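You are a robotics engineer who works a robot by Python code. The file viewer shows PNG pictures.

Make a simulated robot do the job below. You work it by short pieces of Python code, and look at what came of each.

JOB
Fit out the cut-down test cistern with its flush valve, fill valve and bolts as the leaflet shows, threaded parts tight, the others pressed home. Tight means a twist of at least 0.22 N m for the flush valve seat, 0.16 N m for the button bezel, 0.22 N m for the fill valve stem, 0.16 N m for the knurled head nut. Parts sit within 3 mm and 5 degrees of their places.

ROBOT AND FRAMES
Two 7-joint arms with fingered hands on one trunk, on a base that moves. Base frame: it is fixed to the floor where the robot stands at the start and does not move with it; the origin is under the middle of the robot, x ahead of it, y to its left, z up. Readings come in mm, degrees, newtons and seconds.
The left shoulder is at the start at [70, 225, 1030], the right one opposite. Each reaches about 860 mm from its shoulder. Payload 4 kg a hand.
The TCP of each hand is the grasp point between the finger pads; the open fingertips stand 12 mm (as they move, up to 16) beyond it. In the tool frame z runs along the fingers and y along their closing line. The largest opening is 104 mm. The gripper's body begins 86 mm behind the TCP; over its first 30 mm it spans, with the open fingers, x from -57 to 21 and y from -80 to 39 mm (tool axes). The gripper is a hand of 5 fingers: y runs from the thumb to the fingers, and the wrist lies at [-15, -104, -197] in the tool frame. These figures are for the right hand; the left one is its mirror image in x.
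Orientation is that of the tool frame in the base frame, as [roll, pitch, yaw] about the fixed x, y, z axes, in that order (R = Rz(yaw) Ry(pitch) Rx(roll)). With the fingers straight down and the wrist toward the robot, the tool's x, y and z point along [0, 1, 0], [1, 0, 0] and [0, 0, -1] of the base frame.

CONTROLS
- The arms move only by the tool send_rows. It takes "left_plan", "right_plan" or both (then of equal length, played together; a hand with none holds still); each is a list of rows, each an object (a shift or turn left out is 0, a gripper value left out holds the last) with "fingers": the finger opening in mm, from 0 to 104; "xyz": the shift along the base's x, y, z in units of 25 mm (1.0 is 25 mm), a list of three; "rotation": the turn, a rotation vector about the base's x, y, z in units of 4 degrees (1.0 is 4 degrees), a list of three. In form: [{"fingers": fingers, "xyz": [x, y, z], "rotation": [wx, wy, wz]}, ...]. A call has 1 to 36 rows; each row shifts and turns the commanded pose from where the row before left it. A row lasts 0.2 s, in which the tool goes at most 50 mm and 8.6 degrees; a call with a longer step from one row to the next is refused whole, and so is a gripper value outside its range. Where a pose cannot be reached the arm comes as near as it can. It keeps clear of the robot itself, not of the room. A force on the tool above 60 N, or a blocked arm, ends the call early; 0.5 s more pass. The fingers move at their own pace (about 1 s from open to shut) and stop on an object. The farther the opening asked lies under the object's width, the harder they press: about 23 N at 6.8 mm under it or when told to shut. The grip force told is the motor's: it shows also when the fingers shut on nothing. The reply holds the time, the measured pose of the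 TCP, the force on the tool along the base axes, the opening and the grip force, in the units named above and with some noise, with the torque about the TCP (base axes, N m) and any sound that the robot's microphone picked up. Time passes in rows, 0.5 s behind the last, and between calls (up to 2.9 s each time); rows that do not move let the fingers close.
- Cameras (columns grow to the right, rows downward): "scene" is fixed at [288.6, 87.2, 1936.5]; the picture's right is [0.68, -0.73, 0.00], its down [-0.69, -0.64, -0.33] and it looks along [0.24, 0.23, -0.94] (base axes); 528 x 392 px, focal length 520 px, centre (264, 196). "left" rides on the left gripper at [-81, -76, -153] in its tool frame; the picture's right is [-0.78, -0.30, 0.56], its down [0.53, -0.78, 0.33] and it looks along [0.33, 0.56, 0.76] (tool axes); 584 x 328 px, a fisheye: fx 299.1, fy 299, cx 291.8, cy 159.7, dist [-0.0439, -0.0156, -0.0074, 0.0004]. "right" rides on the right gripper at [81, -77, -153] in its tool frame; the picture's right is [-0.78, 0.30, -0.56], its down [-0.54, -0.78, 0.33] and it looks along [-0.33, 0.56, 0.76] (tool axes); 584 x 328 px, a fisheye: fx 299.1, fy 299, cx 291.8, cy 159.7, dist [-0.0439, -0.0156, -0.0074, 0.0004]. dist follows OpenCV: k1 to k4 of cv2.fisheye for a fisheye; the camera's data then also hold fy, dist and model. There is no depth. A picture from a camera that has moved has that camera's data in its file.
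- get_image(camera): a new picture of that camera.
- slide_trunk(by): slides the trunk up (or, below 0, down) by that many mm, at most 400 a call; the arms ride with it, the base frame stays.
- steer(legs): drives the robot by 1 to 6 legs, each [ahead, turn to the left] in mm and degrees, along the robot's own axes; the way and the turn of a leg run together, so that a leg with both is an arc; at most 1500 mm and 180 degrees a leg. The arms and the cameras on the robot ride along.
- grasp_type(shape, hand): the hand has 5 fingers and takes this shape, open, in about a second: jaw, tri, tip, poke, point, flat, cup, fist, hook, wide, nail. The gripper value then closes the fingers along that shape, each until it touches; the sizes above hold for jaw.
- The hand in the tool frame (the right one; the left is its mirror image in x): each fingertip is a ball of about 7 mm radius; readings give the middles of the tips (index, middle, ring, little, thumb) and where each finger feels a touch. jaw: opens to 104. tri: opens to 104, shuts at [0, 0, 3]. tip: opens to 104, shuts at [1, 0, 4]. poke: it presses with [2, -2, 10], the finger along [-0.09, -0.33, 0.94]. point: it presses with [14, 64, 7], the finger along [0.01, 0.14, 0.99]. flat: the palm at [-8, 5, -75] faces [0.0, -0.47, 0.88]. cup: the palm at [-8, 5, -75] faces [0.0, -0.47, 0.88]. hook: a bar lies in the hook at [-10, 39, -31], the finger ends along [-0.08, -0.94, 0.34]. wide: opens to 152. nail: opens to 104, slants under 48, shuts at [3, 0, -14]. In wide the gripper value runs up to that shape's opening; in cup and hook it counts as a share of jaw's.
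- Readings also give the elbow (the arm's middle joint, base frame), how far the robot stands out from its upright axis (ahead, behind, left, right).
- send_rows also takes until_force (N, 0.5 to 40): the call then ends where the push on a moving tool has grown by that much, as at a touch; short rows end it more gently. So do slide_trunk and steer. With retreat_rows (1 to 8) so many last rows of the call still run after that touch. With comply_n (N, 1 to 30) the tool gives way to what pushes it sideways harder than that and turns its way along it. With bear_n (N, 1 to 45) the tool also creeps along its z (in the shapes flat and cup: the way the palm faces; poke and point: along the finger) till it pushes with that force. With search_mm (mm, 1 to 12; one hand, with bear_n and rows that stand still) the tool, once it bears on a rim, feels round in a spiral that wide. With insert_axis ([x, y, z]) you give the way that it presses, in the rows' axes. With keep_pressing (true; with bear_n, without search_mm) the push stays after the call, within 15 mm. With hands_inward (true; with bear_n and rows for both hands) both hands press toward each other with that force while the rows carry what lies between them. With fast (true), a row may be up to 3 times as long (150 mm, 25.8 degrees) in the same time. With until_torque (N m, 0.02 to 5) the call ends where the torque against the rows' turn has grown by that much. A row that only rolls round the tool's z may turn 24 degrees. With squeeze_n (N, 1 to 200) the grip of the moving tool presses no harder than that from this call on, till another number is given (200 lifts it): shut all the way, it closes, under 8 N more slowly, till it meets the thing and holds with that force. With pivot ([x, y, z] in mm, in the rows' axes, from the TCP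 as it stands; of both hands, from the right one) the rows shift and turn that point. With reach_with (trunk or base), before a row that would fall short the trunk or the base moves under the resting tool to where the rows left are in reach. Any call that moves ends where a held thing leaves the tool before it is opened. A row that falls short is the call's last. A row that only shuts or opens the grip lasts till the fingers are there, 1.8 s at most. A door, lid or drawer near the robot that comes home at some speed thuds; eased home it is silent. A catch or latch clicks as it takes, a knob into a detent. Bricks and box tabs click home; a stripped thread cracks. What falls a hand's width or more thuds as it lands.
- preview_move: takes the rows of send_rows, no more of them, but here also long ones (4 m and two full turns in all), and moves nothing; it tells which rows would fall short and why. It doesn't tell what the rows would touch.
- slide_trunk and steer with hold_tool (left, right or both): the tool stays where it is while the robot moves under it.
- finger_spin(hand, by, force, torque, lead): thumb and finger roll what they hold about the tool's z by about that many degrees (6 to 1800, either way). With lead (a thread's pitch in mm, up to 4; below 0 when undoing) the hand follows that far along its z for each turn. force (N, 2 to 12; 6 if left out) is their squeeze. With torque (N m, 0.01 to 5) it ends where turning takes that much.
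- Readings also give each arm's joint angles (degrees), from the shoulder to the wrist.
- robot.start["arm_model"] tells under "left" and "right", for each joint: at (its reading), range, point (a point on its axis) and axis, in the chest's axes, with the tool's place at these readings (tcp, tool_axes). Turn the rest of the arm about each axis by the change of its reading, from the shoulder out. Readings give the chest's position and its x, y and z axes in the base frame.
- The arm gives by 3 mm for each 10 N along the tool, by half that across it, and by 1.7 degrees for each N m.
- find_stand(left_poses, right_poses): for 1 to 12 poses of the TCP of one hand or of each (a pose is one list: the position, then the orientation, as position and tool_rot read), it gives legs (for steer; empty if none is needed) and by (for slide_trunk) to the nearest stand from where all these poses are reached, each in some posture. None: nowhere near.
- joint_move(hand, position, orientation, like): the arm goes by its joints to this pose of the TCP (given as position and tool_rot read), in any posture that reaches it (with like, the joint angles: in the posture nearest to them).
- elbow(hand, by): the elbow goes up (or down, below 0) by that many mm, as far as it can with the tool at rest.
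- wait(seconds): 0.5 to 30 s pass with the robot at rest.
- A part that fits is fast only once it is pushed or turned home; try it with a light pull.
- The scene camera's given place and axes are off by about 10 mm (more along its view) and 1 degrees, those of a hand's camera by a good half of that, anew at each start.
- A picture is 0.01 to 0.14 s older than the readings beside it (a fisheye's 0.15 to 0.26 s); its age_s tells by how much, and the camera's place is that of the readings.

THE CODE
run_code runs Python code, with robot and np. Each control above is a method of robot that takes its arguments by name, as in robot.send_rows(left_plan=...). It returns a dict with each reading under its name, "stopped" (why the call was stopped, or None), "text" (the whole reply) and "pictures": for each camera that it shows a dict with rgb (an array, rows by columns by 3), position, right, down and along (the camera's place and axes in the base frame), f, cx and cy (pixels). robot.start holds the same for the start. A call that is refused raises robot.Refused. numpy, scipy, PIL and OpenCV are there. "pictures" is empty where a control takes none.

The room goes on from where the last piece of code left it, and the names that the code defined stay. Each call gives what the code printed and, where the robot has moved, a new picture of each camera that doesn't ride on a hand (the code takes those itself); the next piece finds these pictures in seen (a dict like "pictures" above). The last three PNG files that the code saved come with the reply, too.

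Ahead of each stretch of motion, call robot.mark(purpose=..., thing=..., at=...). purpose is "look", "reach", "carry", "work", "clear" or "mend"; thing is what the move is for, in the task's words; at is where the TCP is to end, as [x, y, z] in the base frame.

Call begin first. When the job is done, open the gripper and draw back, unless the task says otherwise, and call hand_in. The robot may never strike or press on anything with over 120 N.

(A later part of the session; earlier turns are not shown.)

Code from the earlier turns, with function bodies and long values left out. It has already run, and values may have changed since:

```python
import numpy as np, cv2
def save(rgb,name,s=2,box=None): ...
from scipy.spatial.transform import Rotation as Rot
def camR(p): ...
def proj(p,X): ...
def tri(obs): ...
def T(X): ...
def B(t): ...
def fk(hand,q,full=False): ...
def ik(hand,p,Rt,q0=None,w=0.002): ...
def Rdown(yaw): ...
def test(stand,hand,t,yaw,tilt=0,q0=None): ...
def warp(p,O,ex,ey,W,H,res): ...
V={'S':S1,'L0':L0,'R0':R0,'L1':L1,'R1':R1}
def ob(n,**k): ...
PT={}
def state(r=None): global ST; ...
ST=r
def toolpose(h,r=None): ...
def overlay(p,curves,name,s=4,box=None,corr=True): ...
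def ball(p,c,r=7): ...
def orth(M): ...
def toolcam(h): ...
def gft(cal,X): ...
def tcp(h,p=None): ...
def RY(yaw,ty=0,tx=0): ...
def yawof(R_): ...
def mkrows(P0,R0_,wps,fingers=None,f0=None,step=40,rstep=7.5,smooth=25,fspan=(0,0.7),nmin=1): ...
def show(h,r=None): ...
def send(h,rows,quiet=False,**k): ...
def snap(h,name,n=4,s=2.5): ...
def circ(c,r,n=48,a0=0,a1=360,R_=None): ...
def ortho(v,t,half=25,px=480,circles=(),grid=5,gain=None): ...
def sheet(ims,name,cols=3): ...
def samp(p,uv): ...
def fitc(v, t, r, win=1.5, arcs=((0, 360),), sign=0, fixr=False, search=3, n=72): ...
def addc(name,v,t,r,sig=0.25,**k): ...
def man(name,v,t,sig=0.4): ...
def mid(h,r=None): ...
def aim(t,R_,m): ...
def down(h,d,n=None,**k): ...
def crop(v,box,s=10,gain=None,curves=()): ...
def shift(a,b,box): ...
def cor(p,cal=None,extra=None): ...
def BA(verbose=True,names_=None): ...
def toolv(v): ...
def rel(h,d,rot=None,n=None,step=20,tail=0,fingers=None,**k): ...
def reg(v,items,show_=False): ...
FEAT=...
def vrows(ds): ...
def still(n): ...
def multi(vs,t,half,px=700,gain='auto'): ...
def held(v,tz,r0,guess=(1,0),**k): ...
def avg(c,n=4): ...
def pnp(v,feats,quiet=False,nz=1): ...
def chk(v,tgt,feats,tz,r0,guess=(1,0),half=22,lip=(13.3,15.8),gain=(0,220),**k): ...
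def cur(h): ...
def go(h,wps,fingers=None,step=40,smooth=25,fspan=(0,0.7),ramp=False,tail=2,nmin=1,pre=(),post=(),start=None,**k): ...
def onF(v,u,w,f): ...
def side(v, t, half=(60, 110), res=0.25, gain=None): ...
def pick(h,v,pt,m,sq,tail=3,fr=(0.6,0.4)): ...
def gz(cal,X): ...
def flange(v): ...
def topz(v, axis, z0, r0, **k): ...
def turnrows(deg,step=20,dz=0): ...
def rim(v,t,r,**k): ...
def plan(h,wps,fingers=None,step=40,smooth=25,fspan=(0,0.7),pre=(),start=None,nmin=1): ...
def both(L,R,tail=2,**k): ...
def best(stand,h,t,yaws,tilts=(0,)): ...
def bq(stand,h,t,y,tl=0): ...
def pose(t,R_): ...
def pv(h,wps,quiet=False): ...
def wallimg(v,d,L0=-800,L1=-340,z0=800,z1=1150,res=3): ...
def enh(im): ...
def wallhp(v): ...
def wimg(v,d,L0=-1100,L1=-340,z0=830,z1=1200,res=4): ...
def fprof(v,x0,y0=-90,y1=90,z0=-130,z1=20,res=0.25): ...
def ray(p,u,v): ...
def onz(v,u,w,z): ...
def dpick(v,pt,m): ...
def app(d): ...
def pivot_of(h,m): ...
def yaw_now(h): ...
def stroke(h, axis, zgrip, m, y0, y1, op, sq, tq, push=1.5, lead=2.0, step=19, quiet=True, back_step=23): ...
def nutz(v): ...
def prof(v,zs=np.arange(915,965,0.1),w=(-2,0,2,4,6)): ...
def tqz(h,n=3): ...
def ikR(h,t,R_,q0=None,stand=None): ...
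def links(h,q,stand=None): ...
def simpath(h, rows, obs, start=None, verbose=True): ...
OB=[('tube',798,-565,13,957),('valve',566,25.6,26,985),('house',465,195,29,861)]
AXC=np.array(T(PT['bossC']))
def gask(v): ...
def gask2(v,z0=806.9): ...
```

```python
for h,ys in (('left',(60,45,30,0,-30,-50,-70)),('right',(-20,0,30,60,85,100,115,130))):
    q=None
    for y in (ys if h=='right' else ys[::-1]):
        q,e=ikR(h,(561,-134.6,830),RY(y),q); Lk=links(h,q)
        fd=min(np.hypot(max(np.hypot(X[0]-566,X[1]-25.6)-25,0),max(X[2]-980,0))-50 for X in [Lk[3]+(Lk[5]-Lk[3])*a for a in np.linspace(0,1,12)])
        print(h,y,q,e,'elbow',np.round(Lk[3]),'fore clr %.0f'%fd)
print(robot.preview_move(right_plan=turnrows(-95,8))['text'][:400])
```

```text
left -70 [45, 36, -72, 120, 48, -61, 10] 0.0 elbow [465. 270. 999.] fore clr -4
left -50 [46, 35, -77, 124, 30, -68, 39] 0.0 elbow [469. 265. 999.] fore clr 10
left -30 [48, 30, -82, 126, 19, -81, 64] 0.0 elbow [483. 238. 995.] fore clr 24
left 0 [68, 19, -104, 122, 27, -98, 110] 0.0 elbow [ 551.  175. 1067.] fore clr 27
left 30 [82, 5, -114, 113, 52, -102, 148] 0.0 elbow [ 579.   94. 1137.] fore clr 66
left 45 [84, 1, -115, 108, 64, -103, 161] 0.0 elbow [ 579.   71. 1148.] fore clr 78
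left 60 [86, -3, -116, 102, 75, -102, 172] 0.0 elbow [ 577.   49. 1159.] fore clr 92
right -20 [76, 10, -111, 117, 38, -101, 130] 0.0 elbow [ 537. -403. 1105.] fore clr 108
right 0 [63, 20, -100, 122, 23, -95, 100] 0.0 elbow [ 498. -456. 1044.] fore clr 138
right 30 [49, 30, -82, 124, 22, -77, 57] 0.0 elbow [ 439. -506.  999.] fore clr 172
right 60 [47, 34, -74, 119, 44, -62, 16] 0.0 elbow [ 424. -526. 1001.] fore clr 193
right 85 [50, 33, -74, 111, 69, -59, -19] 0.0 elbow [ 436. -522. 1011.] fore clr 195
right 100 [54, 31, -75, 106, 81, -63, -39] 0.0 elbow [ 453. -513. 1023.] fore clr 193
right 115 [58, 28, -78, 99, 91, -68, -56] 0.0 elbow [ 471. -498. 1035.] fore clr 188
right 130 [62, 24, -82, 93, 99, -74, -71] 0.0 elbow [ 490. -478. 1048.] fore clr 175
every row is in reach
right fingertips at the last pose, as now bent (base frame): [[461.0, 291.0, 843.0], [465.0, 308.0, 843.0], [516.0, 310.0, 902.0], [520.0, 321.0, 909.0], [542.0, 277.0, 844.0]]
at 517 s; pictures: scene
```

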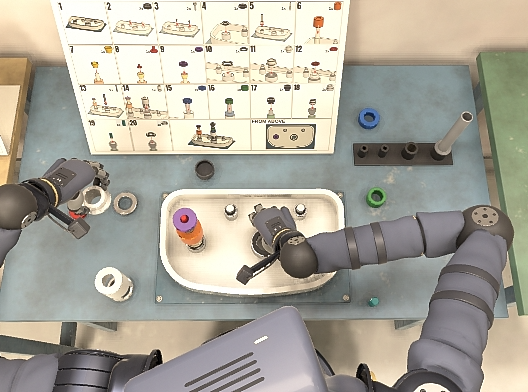

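```python
robot.mark(purpose='carry',thing='flush valve seat',at=list(B([562.5,-134,876])))
R=plan('right',[((563,-170,885),40),((570,-360,900),112)],smooth=30,fingers=62)
L=plan('left',[((603,130,1060),-22),((580,-50,1062),-12),((564,-130,975),-6),((562.5,-134,915),-5)],smooth=45,step=32,pre=still(1))
simpath('left',L,OB); print(len(L),len(R)); print(robot.preview_move(left_plan=L)['text'][:150])
r=both(L,R,tail=0)
print('elbow',T(np.array(r['left_elbow'])))
q=r['left_joint angles']; Lk=links('left',q); print(np.round(Lk[[3,5]]))
simpath('left',vrows([(0,0,-25)]*3),OB)
```

```text
{('ik', 'err'): -75}
17 13
every row is in reach
left fingertips at the last pose, as now bent (base frame): [[526.0, 299.0, 912.0], [515.0, 312.0, 912.0], [483.0, 306.0, 981.0]
left T [ 562.07 -134.28  914.78] yaw -5.0 z-axis [ 0.  -0.3] F [-0.48 -0.51 -1.4 ] Tq [0.0, -0.03, 0.01] open 38.6 grip 9.0 stopped None
   tips [-8.9, 25.8, 3.9] [-1.5, -31.0, 2.7] q [  78   20  -97  130   39 -100  106] {'left_touch': [[-8.3, 21.3, 3.9], [6.8, 19.7, 3.4], None, None, [-2.1, -25.0, 2.4]], "left joints allow a turn about the tool's z of": [260.0, -70.0], "right joints allow a turn about the tool's z of": [200.0, -130.0]}
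right T [ 569.66 -359.26  899.68] yaw 111.8 z-axis [-0.2  0.3] F [ 0.08 -0.21  0.1 ] Tq [-0.01, 0.01, -0.03] open 60.9 grip 0.0 stopped None
   tips [8.6, 38.8, 3.9] [0.0, -39.3, 2.3] q [  94   59 -112  104  127  -64  -87] {'left_touch': [[-8.3, 21.3, 3.9], [6.8, 19.7, 3.4], None, None, [-2.1, -25.0, 2.4]], "left joints allow a turn about the tool's z of": [260.0, -70.0], "right joints allow a turn about the tool's z of": [200.0, -130.0]}
elbow [ 566.66  180.79 1125.5 ]
[[ 568.  180. 1125.]
 [ 460. -111. 1111.]]
{('valve', 'fore'): 28, ('ik', 'err'): 0}
at 521 s; pictures: scene
```

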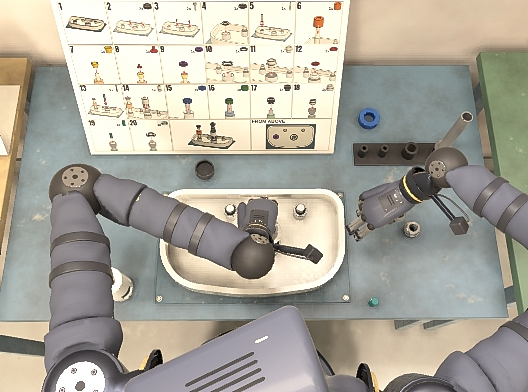

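```python
r=send('left',vrows([(0.4,0,-25),(0,0,-18),(0,0,-6)])+still(3)); print('elbow',T(np.array(r['left_elbow'])))
snap('left','L43',n=5); snap('right','R101',n=5)
pnp('L43',['b2top'] if proj(cor(V['L43']),PT['b2top'])[0]>0 and False else [],True) if False else None
c=held('L43',-1.8,15.9,search=3,sign=1)
```

```text
left T [ 562.74 -134.08  866.46] yaw -5.0 z-axis [-0.1 -0.3] F [-0.14 -0.   -0.4 ] Tq [-0.01, -0.01, 0.03] open 38.2 grip 8.6 stopped None
   tips [-8.9, 25.8, 3.9] [-1.5, -31.0, 2.7] q [  74   20 -103  126   32  -96  108] {'left_mean force': [-0.16, 0.29, -0.39], 'left_touch': [[-8.8, 21.5, 4.7], [7.4, 19.9, 4.2], None, None, [-0.4, -24.0, 3.0]], 'right_mean force': [0.27, 0.09, 0.37], "left joints allow a turn about the tool's z of": [80.0, -70.0]}
elbow [ 560.23  183.02 1099.1 ]
L43 tool [ 562.74 -134.08  866.46] part [ 560.83 -135.73  868.26] r 15.71 rms 0.40 in tool [-1.82 -1.76 -1.78]
at 523 s; pictures: scene, left.png, right.png
```

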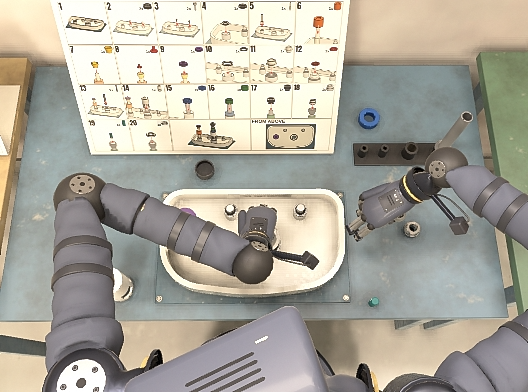

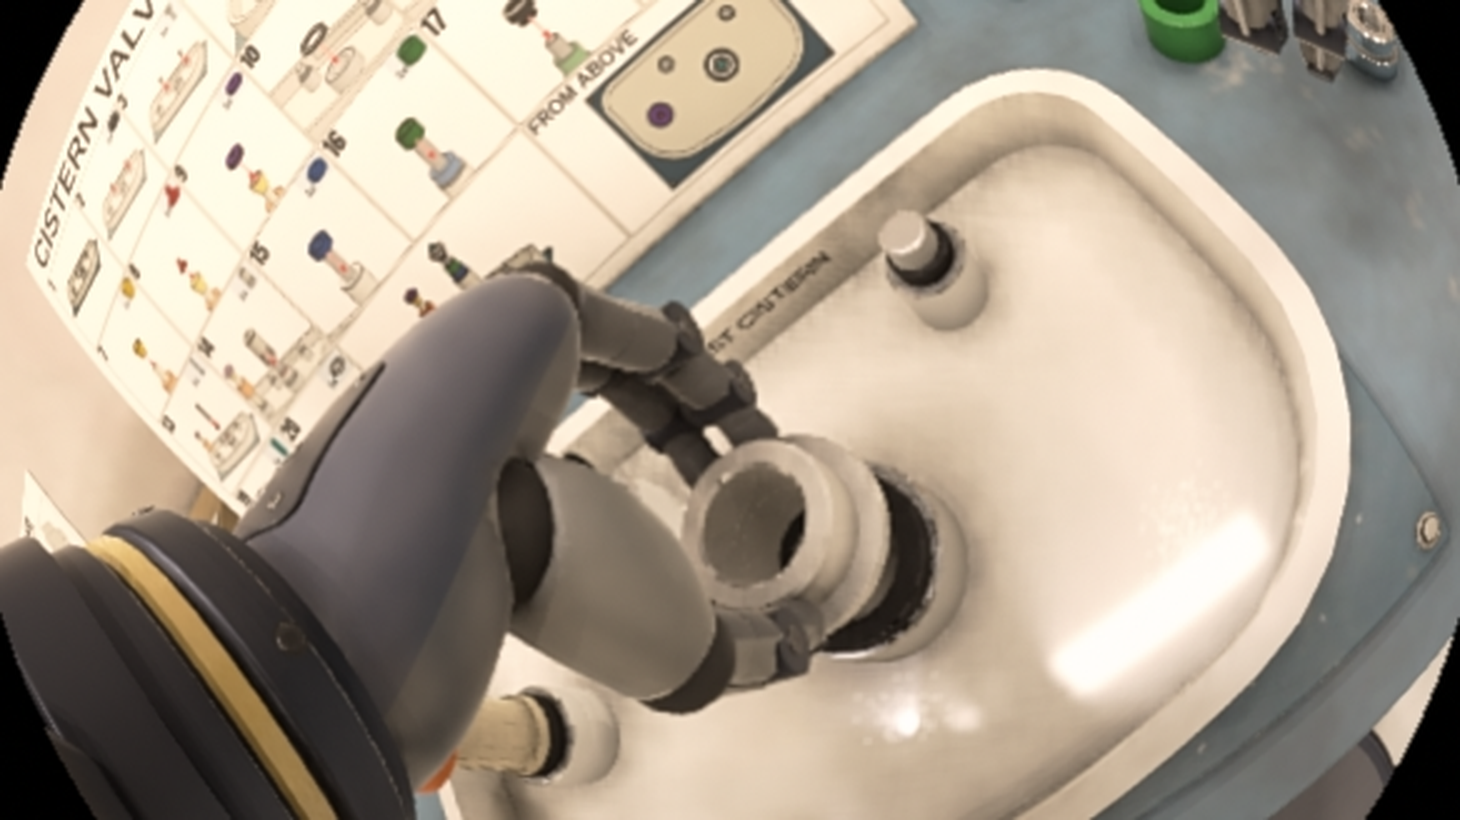

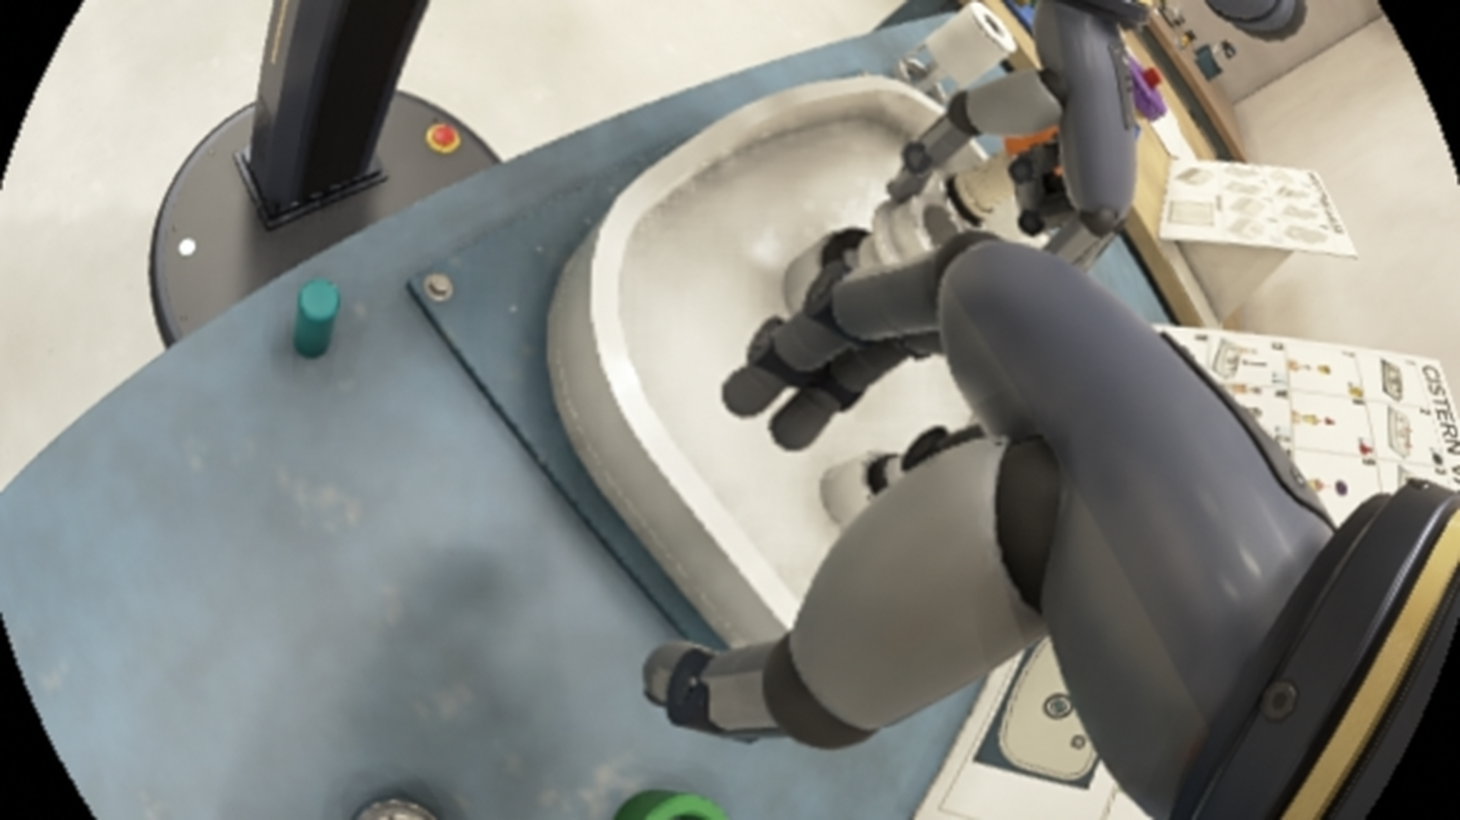

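```python
print(T(PT['b2top']),T(PT['b2']),T(PT['b1']))
for v in ('L12','L13','L14'):
    print(v,fitc(v,(636.5,-214.5,T(PT['b2top'])[2]),8.3,search=2))
PT['b1top']=B(np.mean([fitc(v,(636.5,-214.5,T(PT['b2top'])[2]),8.3,search=2)[0] for v in ('L12','L13','L14','L9')],0)); FEAT['b1top']=(8.3,{'search':2})
pnp('L43',['b1top'])
for v in ('L41','L42','L43'):
    P_,Rc=toolv(v); y=yawof(Rc); tp=T(P_)
    for nm,dz,r_,sg,arc in (('bore',1.8,15.8,1,(0,360)),('flange',-18.3,29.3,-1,(y+190,y+290))):
        t,r2,e=fitc(v,(tp[0]-2,tp[1]-1,tp[2]+dz),r_,search=3,sign=sg,arcs=(arc,),fixr=True); print(v,nm,t,round(e,2),Rc.T@(B(t)-P_))
print(fitc('L43',AXC,30,search=2,sign=1,arcs=((170,300),),fixr=True))
sheet([crop('L42',(260,160,390,280),5),crop('L43',(260,160,390,280),5)],'a.png',2)
```

```text
[635.5  -53.64 827.4 ] [636.14 -54.3  806.71] [ 636.56 -214.38  806.72]
L12 (array([ 636.66, -213.87,  827.4 ]), np.float64(7.808542411314433), 0.4141597085824297)
L13 (array([ 637.71, -213.72,  827.4 ]), np.float64(9.052747637533752), 0.38466136451574884)
L14 (array([ 637.71, -214.52,  827.4 ]), np.float64(8.837702027523232), 0.447767181275633)
   b1top [0.01 0.05 0.  ] r 8.86 rms 0.39
  shift [-0.21 -0.42 -0.16] cost 0.7 tool [ 562.5  -134.57  866.26]
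L41 bore [586.86 254.84 802.05] 0.26 [-1.24 -1.09 -1.8 ]
L41 flange [586.02 255.59 781.95] 0.46 [-0.93 -2.34 18.29]
L42 bore [586.3  255.12 802.26] 0.32 [-1.23 -1.99 -1.81]
L42 flange [585.61 255.81 782.16] 0.39 [-0.9  -3.08 18.28]
L43 bore [ 560.61 -136.28  868.06] 0.41 [-1.88 -1.75 -1.79]
L43 flange [ 559.7  -136.92  847.96] 0.12 [-2.48 -2.56 18.32]
(array([ 560.14, -134.12,  806.92]), 30, 0.45426032934354377)
at 523 s; pictures: a.png
```

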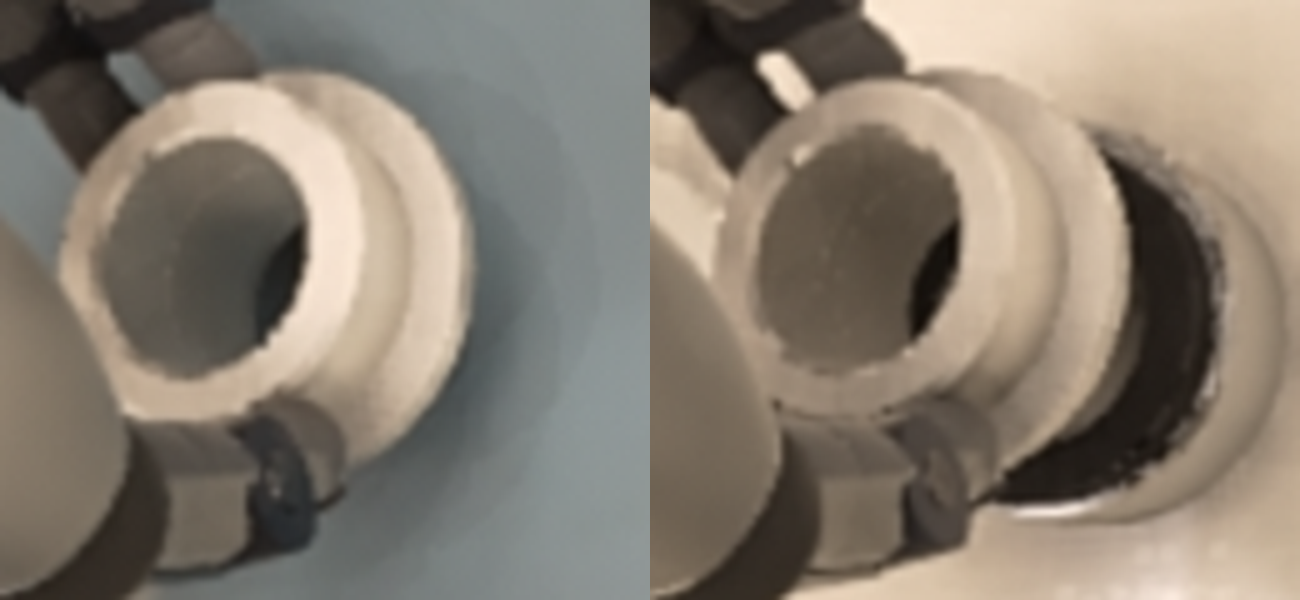

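```python
ims=[]
for v in ('L41','L42','L43'):
    P_,Rc=toolv(v); y=yawof(Rc); tp=T(P_)
    t,r2,e=fitc(v,(tp[0]-2,tp[1]-1,tp[2]-40.7),15.8,search=3,sign=1,arcs=((y+5,y+90),),fixr=True); print(v,t,round(e,2),Rc.T@(B(t)-P_))
    c0=T(P_+Rc@[-1.3,-1.8,40.7])
    ims.append(ortho(v,c0,30,400,circles=[(*c0,15.8)]))
ims.append(cv2.resize(side('R101',(561,-134.6,840),(45,45),0.225),(400,400)))
sheet(ims,'a.png',4)
```

```text
L41 [587.77 255.15 759.55] 0.12 [-0.35 -0.77 40.7 ]
L42 [587.46 255.77 759.76] 0.12 [ 0.07 -1.61 40.69]
L43 [ 560.5  -135.5   825.56] 0.2 [-0.88 -1.84 40.71]
at 523 s; pictures: a.png
```

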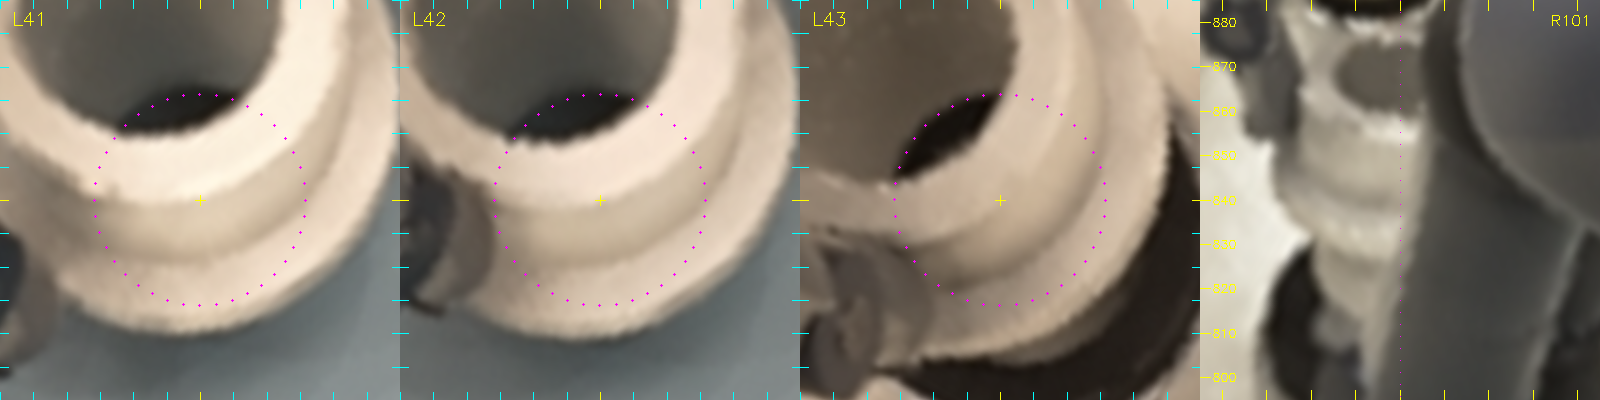

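```python
robot.mark(purpose='carry',thing='flush valve seat',at=list(B([563.2,-132.3,840])))
r=send('left',vrows([(0.5,1.9,-4),(0,0,-4)]+[(0,0,-3)]*9),until_force=3)
state(robot.wait(seconds=0.5)); show('left'); print('elbow',T(np.array(ST['left_elbow'])))
snap('left','L44',n=5,s=0); snap('right','R102',n=5,s=0)
pnp('L44',['b1top']); c=held('L44',-1.8,15.9,search=3,sign=1)
sheet([crop('L44',(260,160,390,280),5),cv2.resize(side('R102',(561,-134.6,825),(45,45),0.15),(650,600))],'a.png',2)
```

```text
left T [ 564.58 -133.02  843.31] yaw -5.0 z-axis [ 0.1 -0.3] F [-0.58  0.41  0.5 ] Tq [0.04, -0.05, 0.02] open 38.1 grip 9.0 stopped stopped in row 9 (left hand): the force on the tool changed by as much as was asked; the commanded pose now lies on the row's line, as far along as the tool got
   tips [-8.9, 25.8, 3.9] [-1.5, -31.0, 2.7] q [  72   20 -105  124   28  -94  108] {'left_touch': [[-8.8, 21.7, 4.4], [8.5, 19.3, 4.9], None, None, [-0.5, -24.9, 2.7]], "left joints allow a turn about the tool's z of": [80.0, -70.0], 'stopped in row 9 (left hand)': "the force on the tool changed by as much as was asked; the commanded pose now lies on the row's line, as far along as the tool got"}
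left T [ 564.65 -133.1   843.3 ] yaw -5.0 z-axis [ 0.1 -0.3] F [ 0.86 -0.4   1.1 ] Tq [-0.01, -0.04, 0.01] open 38.1 grip 8.4 stopped None
   tips [-8.9, 25.8, 3.9] [-1.5, -31.0, 2.7] q [  72   20 -105  124   28  -94  108] {'left_mean force': [-0.22, 0.2, 1.48], 'left_touch': [[-9.5, 20.9, 4.0], [7.7, 18.9, 3.5], None, None, [-0.7, -24.2, 3.0]], 'right_mean force': [-0.31, -0.13, 0.03]}
elbow [ 557.84  182.52 1085.3 ]
   b1top [0.09 0.05 0.  ] r 8.62 rms 0.29
  shift [-0.53 -0.71 -0.45] cost 2.6 tool [ 564.04 -133.93  842.75]
L44 tool [ 564.04 -133.93  842.75] part [ 561.82 -135.93  844.55] r 15.97 rms 0.40 in tool [-2.2  -2.03 -1.79]
at 526 s; pictures: scene, a.png
```

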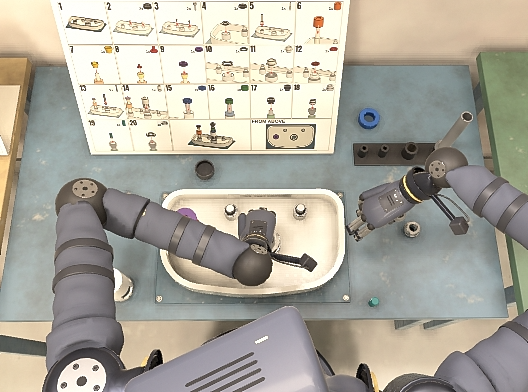

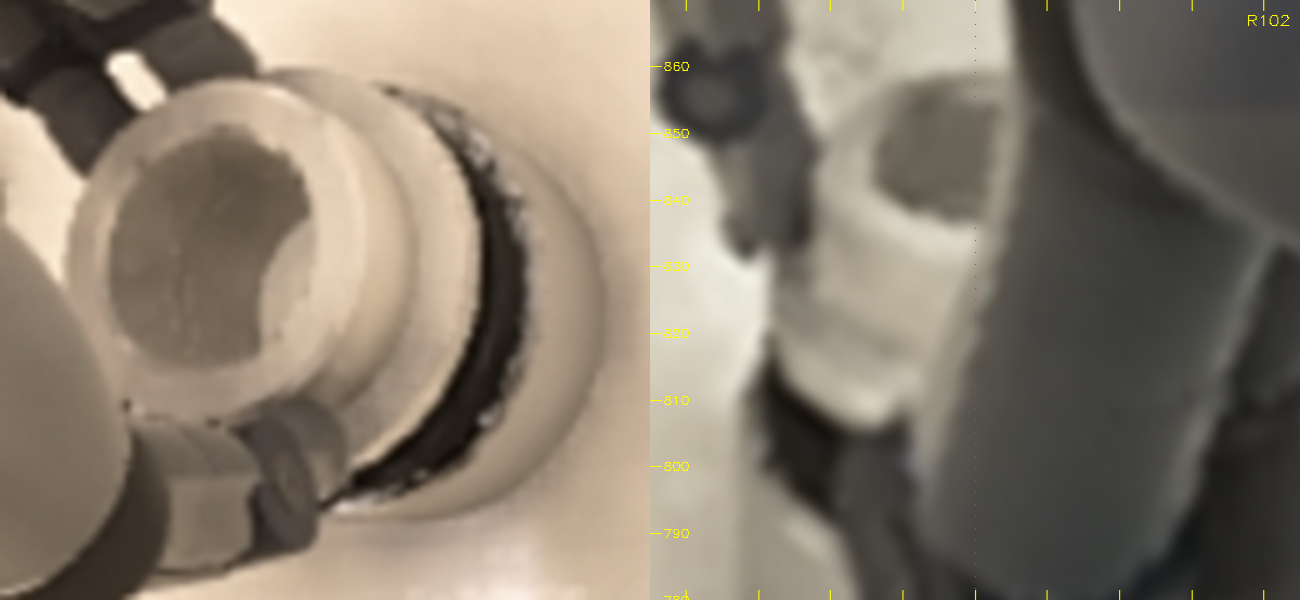

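```python
robot.mark(purpose='reach',thing='flush valve seat',at=list(B([561,-133,843])))
L=plan('left',[((564.5,-133,900),-5),((568,-120,1010),-8),((590,-20,1050),-14),((625,150,1030),-18),((648,290,880),-15),((652,311.5,803),-15)],fingers=62,smooth=45,pre=[{'fingers':58},{'xyz':[0,0,0]}],fspan=(0.5,0.9))
tg=aim((561.2,-134.9,843.2),RY(115),(-0.5,-1.3,0))
R=plan('right',[((563,-185,888),115),((tg[0],tg[1]-2,872),115),(tg,115)],fingers=62,smooth=20,step=30,pre=still(10))
print(len(L),len(R)); print(robot.preview_move(left_plan=L)['text'][:100])
r=both(L,R,tail=2)
snap('right','R103',n=5); snap('left','L45',n=5)
```

```text
22 20
every row is in reach
left fingertips at the last pose, as now bent (base frame): [[286.0, 679.0, 79
left T [652.08 312.08 801.57] yaw -15.1 z-axis [-0.1  0.3] F [ 1.06 -0.04  0.  ] Tq [-0.01, -0.0, 0.01] open 61.0 grip 0.0 stopped None
   tips [-8.3, 38.0, 4.2] [0.8, -37.2, 2.9] q [ 62  87 -95 102  68 -22  17] {'left_mean force': [-0.18, 0.03, -0.28], 'right_mean force': [-0.02, 0.12, 0.14], "left joints allow a turn about the tool's z of": [0.0, 0.0], "right joints allow a turn about the tool's z of": [20.0, -150.0]}
right T [ 560.03 -133.95  842.3 ] yaw 115.0 z-axis [-0.2 -0.4] F [ 0.29 -0.42 -0.4 ] Tq [-0.05, 0.01, -0.02] open 60.9 grip 0.0 stopped None
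   tips [8.6, 38.8, 3.9] [0.0, -39.3, 2.3] q [  88   25 -114  101  119  -43  -63] {'left_mean force': [-0.18, 0.03, -0.28], 'right_mean force': [-0.02, 0.12, 0.14], "left joints allow a turn about the tool's z of": [0.0, 0.0], "right joints allow a turn about the tool's z of": [20.0, -150.0]}
at 531 s; pictures: scene, right.png, left.png
```

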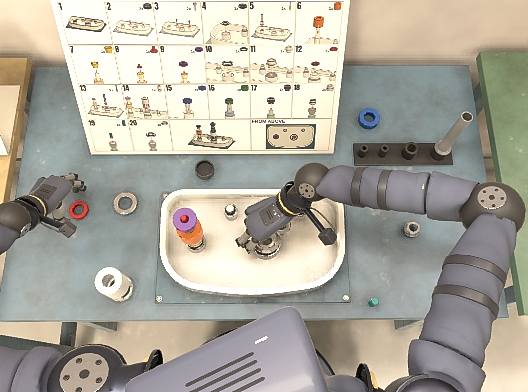

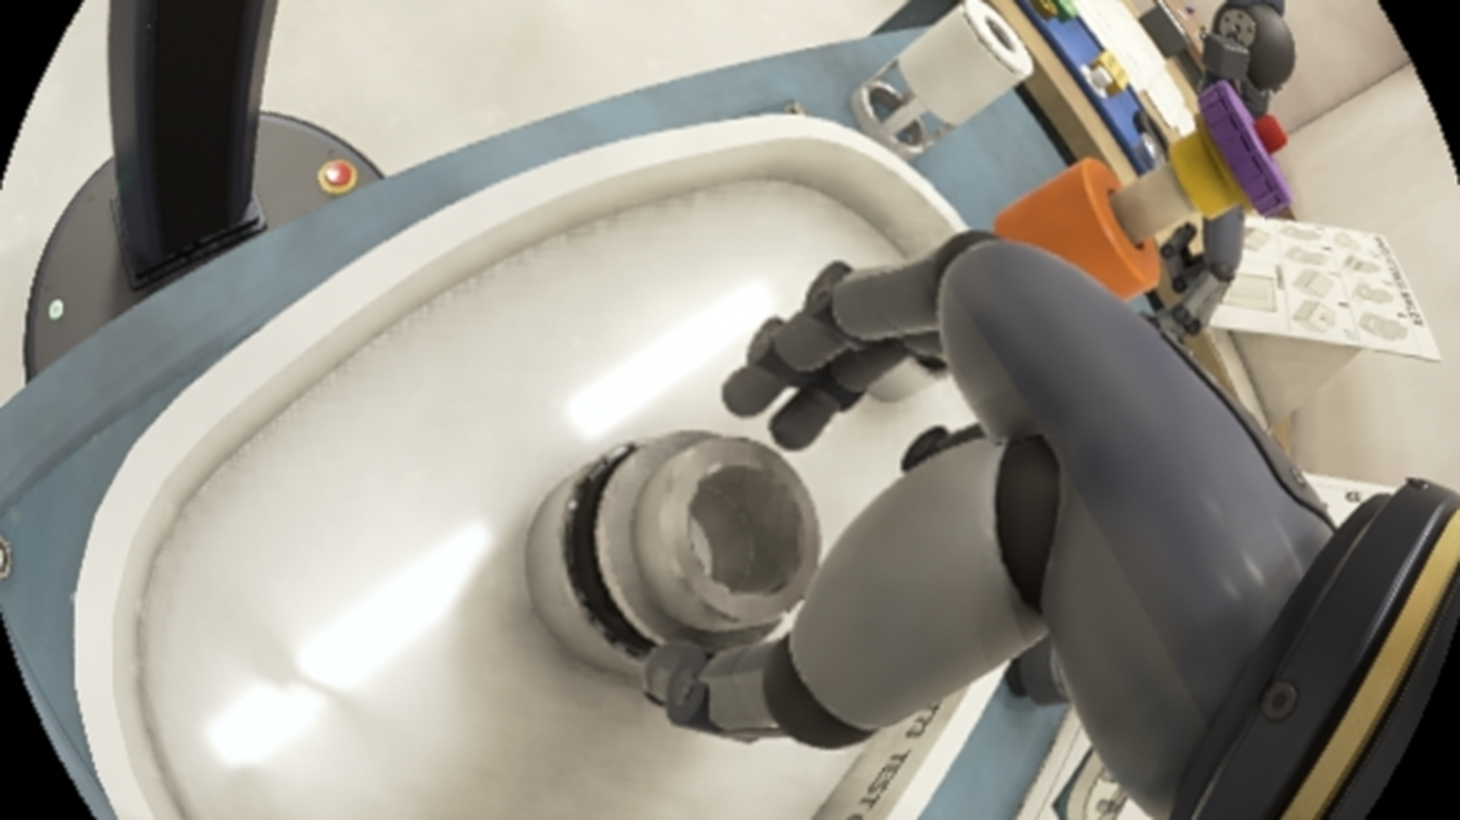

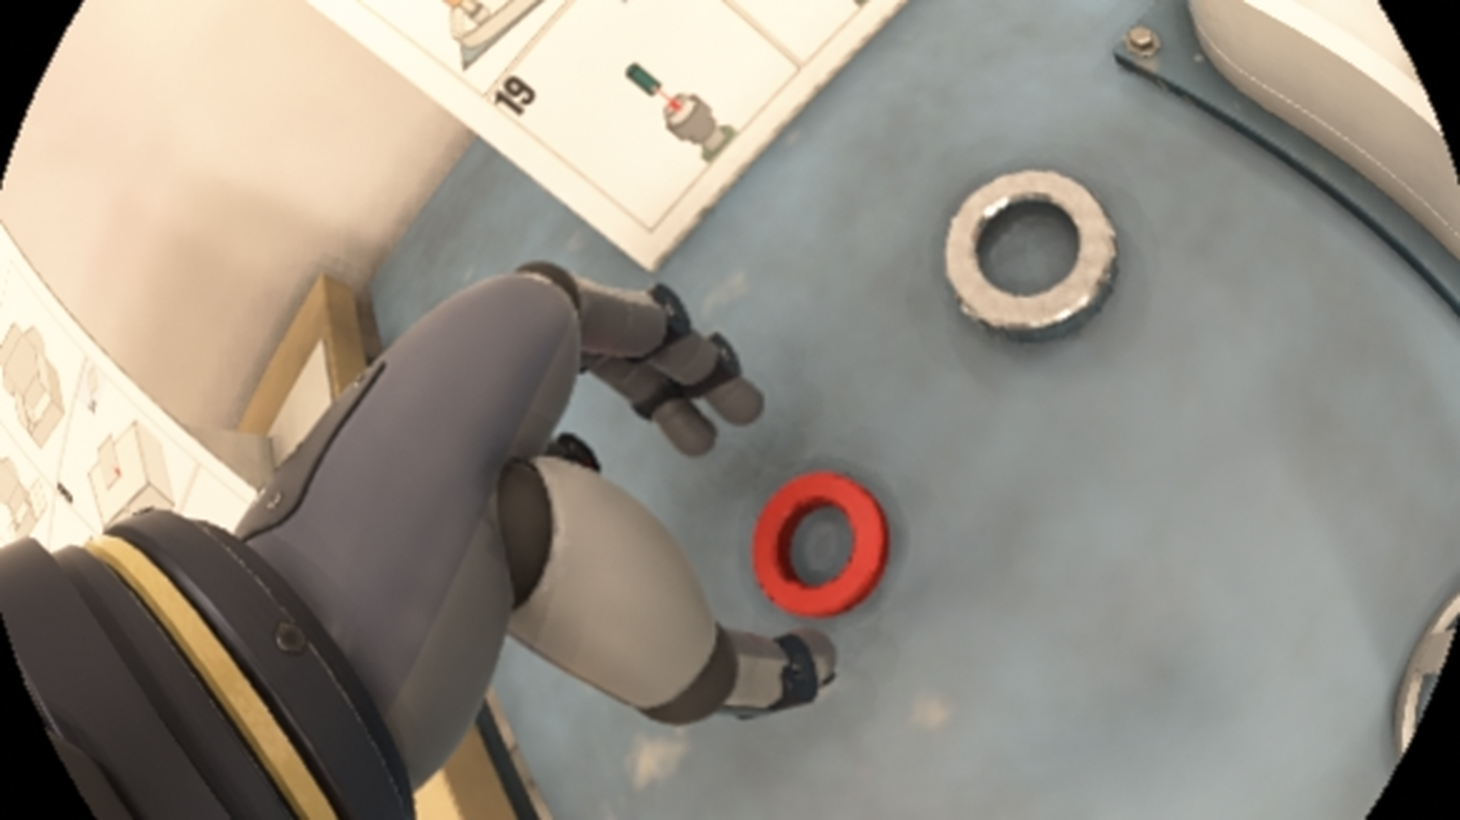

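```python
c=held('R103',-2.2,15.8,search=3,sign=1)
print(fitc('R103',c,23.5,search=2,arcs=((0,130),)))
print(fitc('R103',AXC,30,search=2,sign=1,arcs=((190,290),),fixr=True))
print(robot.preview_move(right_plan=turnrows(128,8))['text'][:400])
sheet([ortho('R103',c,35,600,circles=[(*c,15.8),(*c,23.5)],gain=(60,220)),side('R103',(561,-134.6,815),(45,45),0.15)],'a.png',2)
```

```text
R103 tool [ 560.03 -133.95  842.3 ] part [ 562.05 -134.58  844.5 ] r 16.08 rms 0.32 in tool [-1.56 -1.43 -2.21]
(array([ 561.82, -134.25,  844.5 ]), np.float64(23.329800597342555), 0.20199003392865372)
(array([ 561.81, -136.38,  806.92]), 30, 0.4052304931496752)
every row is in reach
right fingertips at the last pose, as now bent (base frame): [[528.0, 315.0, 839.0], [537.0, 299.0, 839.0], [507.0, 263.0, 898.0], [512.0, 253.0, 905.0], [467.0, 268.0, 840.0]]
at 531 s; pictures: scene, a.png
```

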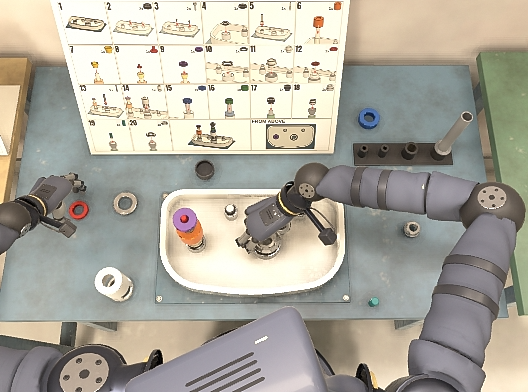

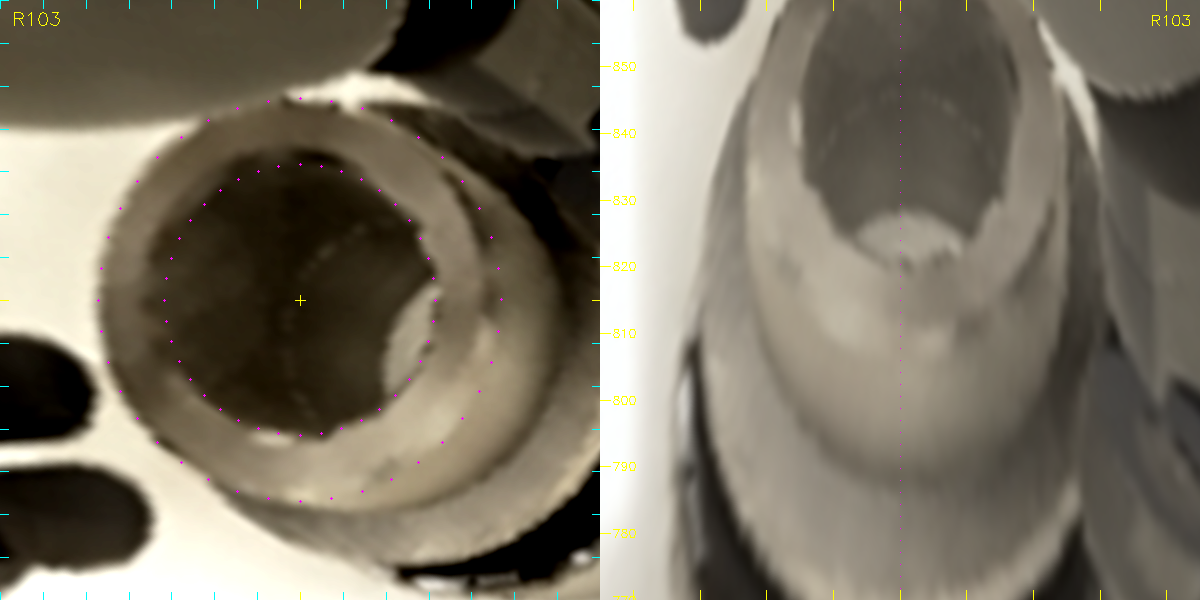

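```python
robot.mark(purpose='work',thing='flush valve seat',at=list(B([562,-134.6,838])))
mS=(-0.6,-1.3,0)
r=send('right',vrows([(0.9,0.2,0.3)])+[{'fingers':0}]+still(1),squeeze_n=11)
r=send('right',vrows([(0,0,-1.5)])+turnrows(127,16,dz=-1.0)+still(3),pivot=pivot_of('right',mS),until_torque=0.15)
def seatz(v,z0):
    pnp(v,['b2top'],True); y=yawof(toolv(v)[1])
    return topz(v,AXC[:2],z0,23.4,search=3,arcs=((y-100,y-25),(y+30,y+70)))
snap('right','R104',n=4); 
def gapC(v):
    # flange's lower edge against the gasket's lower edge, near side
    q=cor(V[v]); X=B(np.array([AXC[0],AXC[1],0])); d=X-q['position']; d[2]=0; D=np.linalg.norm(d); d/=D; ex=np.cross(d,[0,0,1.])
    zs=np.arange(795,835,0.1); w=np.array([-6,-3,0,3,6])
    Pts=X[None,None,:]-d*29.7+w[:,None,None]*ex+zs[None,:,None]*np.array([0,0,1.])
    I=samp(V[v],proj(q,Pts)).mean((0,2)); dark=zs[I<(I.min()+np.percentile(I,70))/2]
    return round(float(dark.min()),1),round(float(dark.max()),1),round(float(dark.max()-dark.min()),1)
print(gapC('R103'),gapC('R104'))
```

```text
right T [ 561.25 -133.91  842.17] yaw 114.9 z-axis [-0.2 -0.3] F [-0.07  0.07  0.3 ] Tq [0.04, -0.01, 0.0] open 39.7 grip 10.7 stopped None
   tips [9.7, 26.0, 4.3] [0.4, -29.5, 3.4] q [  88   25 -114  100  119  -43  -63] {'left_mean force': [0.03, 0.13, 0.03], 'right_mean force': [-0.17, 0.09, -0.11], 'right_touch': [[7.3, 21.4, 4.0], [-6.4, 21.8, 3.8], None, None, [1.4, -23.2, 2.9]], "right joints allow a turn about the tool's z of": [20.0, -150.0]}
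right T [ 563.3  -134.07  841.11] yaw -12.0 z-axis [0.1 0.5] F [-1.83 -2.81  2.5 ] Tq [-0.05, -0.01, 0.04] open 38.1 grip 11.2 stopped None
   tips [9.7, 26.0, 4.3] [0.4, -29.5, 3.4] q [  65   16  -99  121   27 -104  111] {'left_mean force': [-0.09, -0.09, 0.19], 'right_mean force': [0.03, -3.65, 2.32], 'right_touch': [[6.7, 20.8, 3.7], [-6.6, 21.1, 3.8], None, None, [0.1, -23.7, 3.4]], "right joints allow a turn about the tool's z of": [60.0, -90.0]}
(804.7, 824.4, 19.7) (805.4, 822.5, 17.1)
at 537 s; pictures: scene, right.png
```

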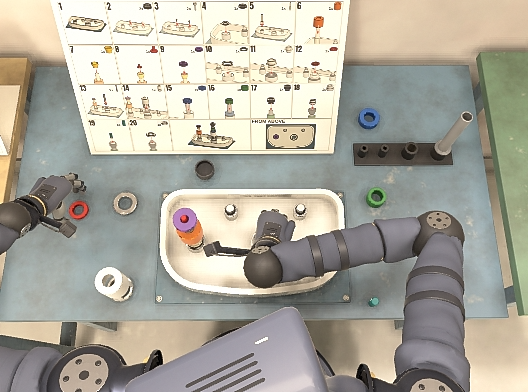

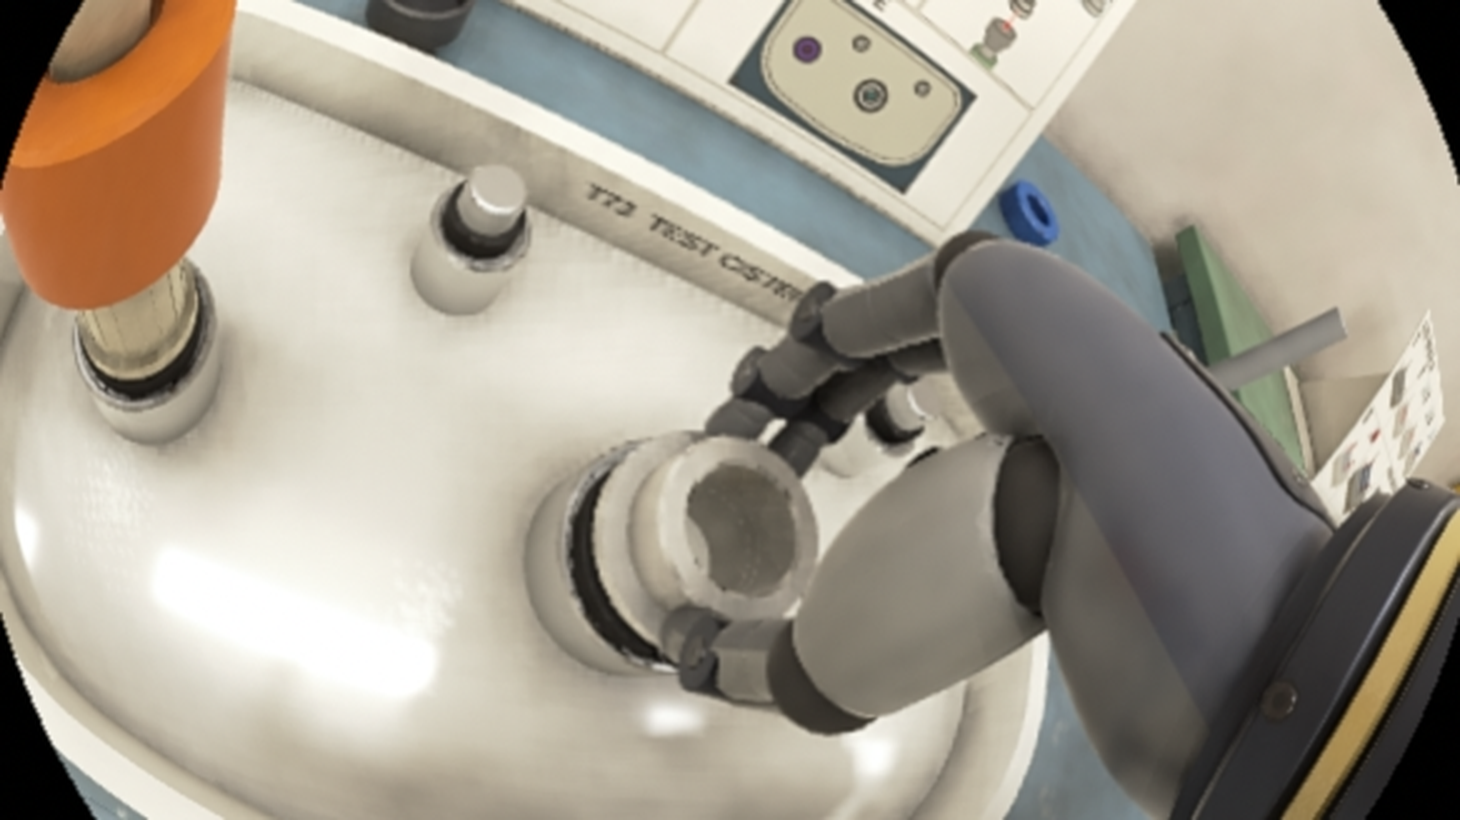

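```python
zg=841.8; nR=105
for i in range(4):
    r=stroke('right',(561.3,-134.7),zg,mS,122,-13,58,11,0.14,push=1.3,lead=2.5,step=20)
    snap('right','R%d'%nR,n=3,s=0); g=gapC('R%d'%nR); nR+=1; print(g)
    zg=min(zg-0.4,806.9+g[2]+18.3)
    if r['stopped']: break
```

```text
F0 [-0.88  1.11  0.3 ] end T [ 563.37 -133.8   839.63] yaw -13.1 F [-0.13 -0.43  2.2 ] Tq [0.  0.  0.1] touch z [3.0, 4.2, None, None, 3.4] None None
(802.4, 818.5, 16.1)
F0 [-0.71 -0.02  1.  ] end T [ 563.42 -133.57  840.  ] yaw -13.3 F [2.39 5.44 1.5 ] Tq [0.06 0.05 0.02] touch z [4.0, 4.4, None, None, 4.0] None None
(808.1, 822.8, 14.7)
F0 [ 0.26 -1.76  0.  ] end T [ 563.1  -134.02  838.51] yaw -12.6 F [2.19 5.08 2.9 ] Tq [-0.01 -0.01  0.05] touch z [4.0, 5.1, None, None, 3.7] None None
(805.6, 820.9, 15.3)
F0 [0.39 1.28 1.4 ] end T [ 562.75 -134.15  836.65] yaw -12.9 F [1.51 6.69 1.  ] Tq [0.07 0.   0.  ] touch z [2.7, 3.1, None, None, 2.7] None None
(806.8, 820.6, 13.8)
at 566 s; pictures: scene
```

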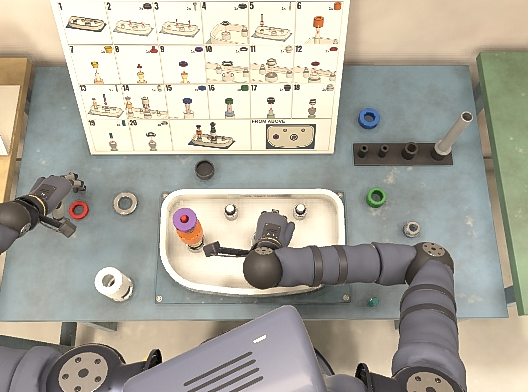

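```python
def stroke(h,axis,zgrip,m,y0,y1,op,sq,tq,push=1.5,lead=2.0,step=19,back_step=23,drift=(0,0)):
    P_,R_=cur(h); y=yawof(R_)
    tgt=aim((axis[0],axis[1],zgrip),RY(y),(m[0],m[1],0)); d=tgt-T(P_)
    rows=turnrows(-(y0-y),back_step)
    fix=np.degrees(Rot.from_matrix(RY(y)@R_.T).as_rotvec())*0.6
    sh={'xyz':(B(d)/25).tolist(),'rotation':(fix/4).tolist()}
    r=send(h,[{'fingers':op},sh]+rows+[{'xyz':[0,0,0]},{'fingers':0}],quiet=True,pivot=pivot_of(h,(m[0],m[1],0)),squeeze_n=sq)
    if r['stopped']: show(h,r); return r
    tc=r.get(h+'_touch'); el=T(np.array(r[h+'_elbow']))
    if not tc or tc[4] is None or (tc[0] is None and tc[1] is None): print('no grip',tc); show(h,r); r=dict(r); r['stopped']='nogrip'; return r
    F0=T(np.array(r[h+'_contact_force'])); 
    rows=turnrows(y0-y1,step)
    for row in rows: row['xyz']=(B(np.array([drift[0],drift[1],-(push+lead*(y0-y1)/360)]))/len(rows)/25).tolist()
    r=send(h,rows+still(2),quiet=True,pivot=pivot_of(h,(m[0],m[1],0)),until_torque=tq)
    P_,R_=cur(h)
    print('F0',F0,'end T',T(P_),'yaw %.1f'%yawof(R_),'F',T(np.array(r[h+'_contact_force'])),'Tq',np.round(T(np.array(r[h+'_torque'])),2),'elbow z',round(el[2]),round(r[h+'_elbow'][2]),r.get('heard'),r['stopped'])
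    return r
print(T(np.array(ST['right_elbow'])),ST['right_joint angles'])
zg=838.6
for i in range(5):
    r=stroke('right',(561.3,-134.7),zg,mS,122,-13,58,11,0.14,push=1.3,lead=2.2,step=20,drift=(0.3,1.0))
    snap('right','R%d'%nR,n=3,s=0); g=gapC('R%d'%nR); nR+=1; print(g)
    zg-=0.82
    if r['stopped']: break
save(V['R%d'%(nR-1)]['rgb'],'right.png',2)
```

```text
[ 466.39 -433.47  989.9 ] [50.8, 16.8, -86.6, 120.4, 15.4, -108.8, 98.1]
F0 [-0.86  0.26  0.2 ] end T [ 563.37 -133.67  836.9 ] yaw -13.6 F [2.67 5.73 1.1 ] Tq [ 0.01 -0.06  0.05] elbow z 1107 986 None None
(808.3, 821.1, 12.8)
F0 [-0.58  0.55  1.3 ] end T [ 562.93 -131.6   835.78] yaw -12.6 F [5.11 6.86 1.  ] Tq [0.04 0.03 0.01] elbow z 1104 976 None None
(803.9, 816.2, 12.3)
F0 [-0.36  0.06  0.  ] end T [ 562.43 -132.08  834.82] yaw -13.1 F [ 1.17 11.14  1.2 ] Tq [0.01 0.04 0.06] elbow z 1101 976 None None
(805.9, 817.1, 11.2)
F0 [-1.16  0.96  0.3 ] end T [ 554.86 -134.66  834.62] yaw 80.5 F [-3.44  1.74  2.1 ] Tq [ 0.01  0.   -0.01] elbow z 1094 1089 None stopped in row 4 (right hand): the torque grew by the amount asked; the commanded pose is now the measured one
(811.6, 821.8, 10.2)
at 597 s; pictures: scene, right.png
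```

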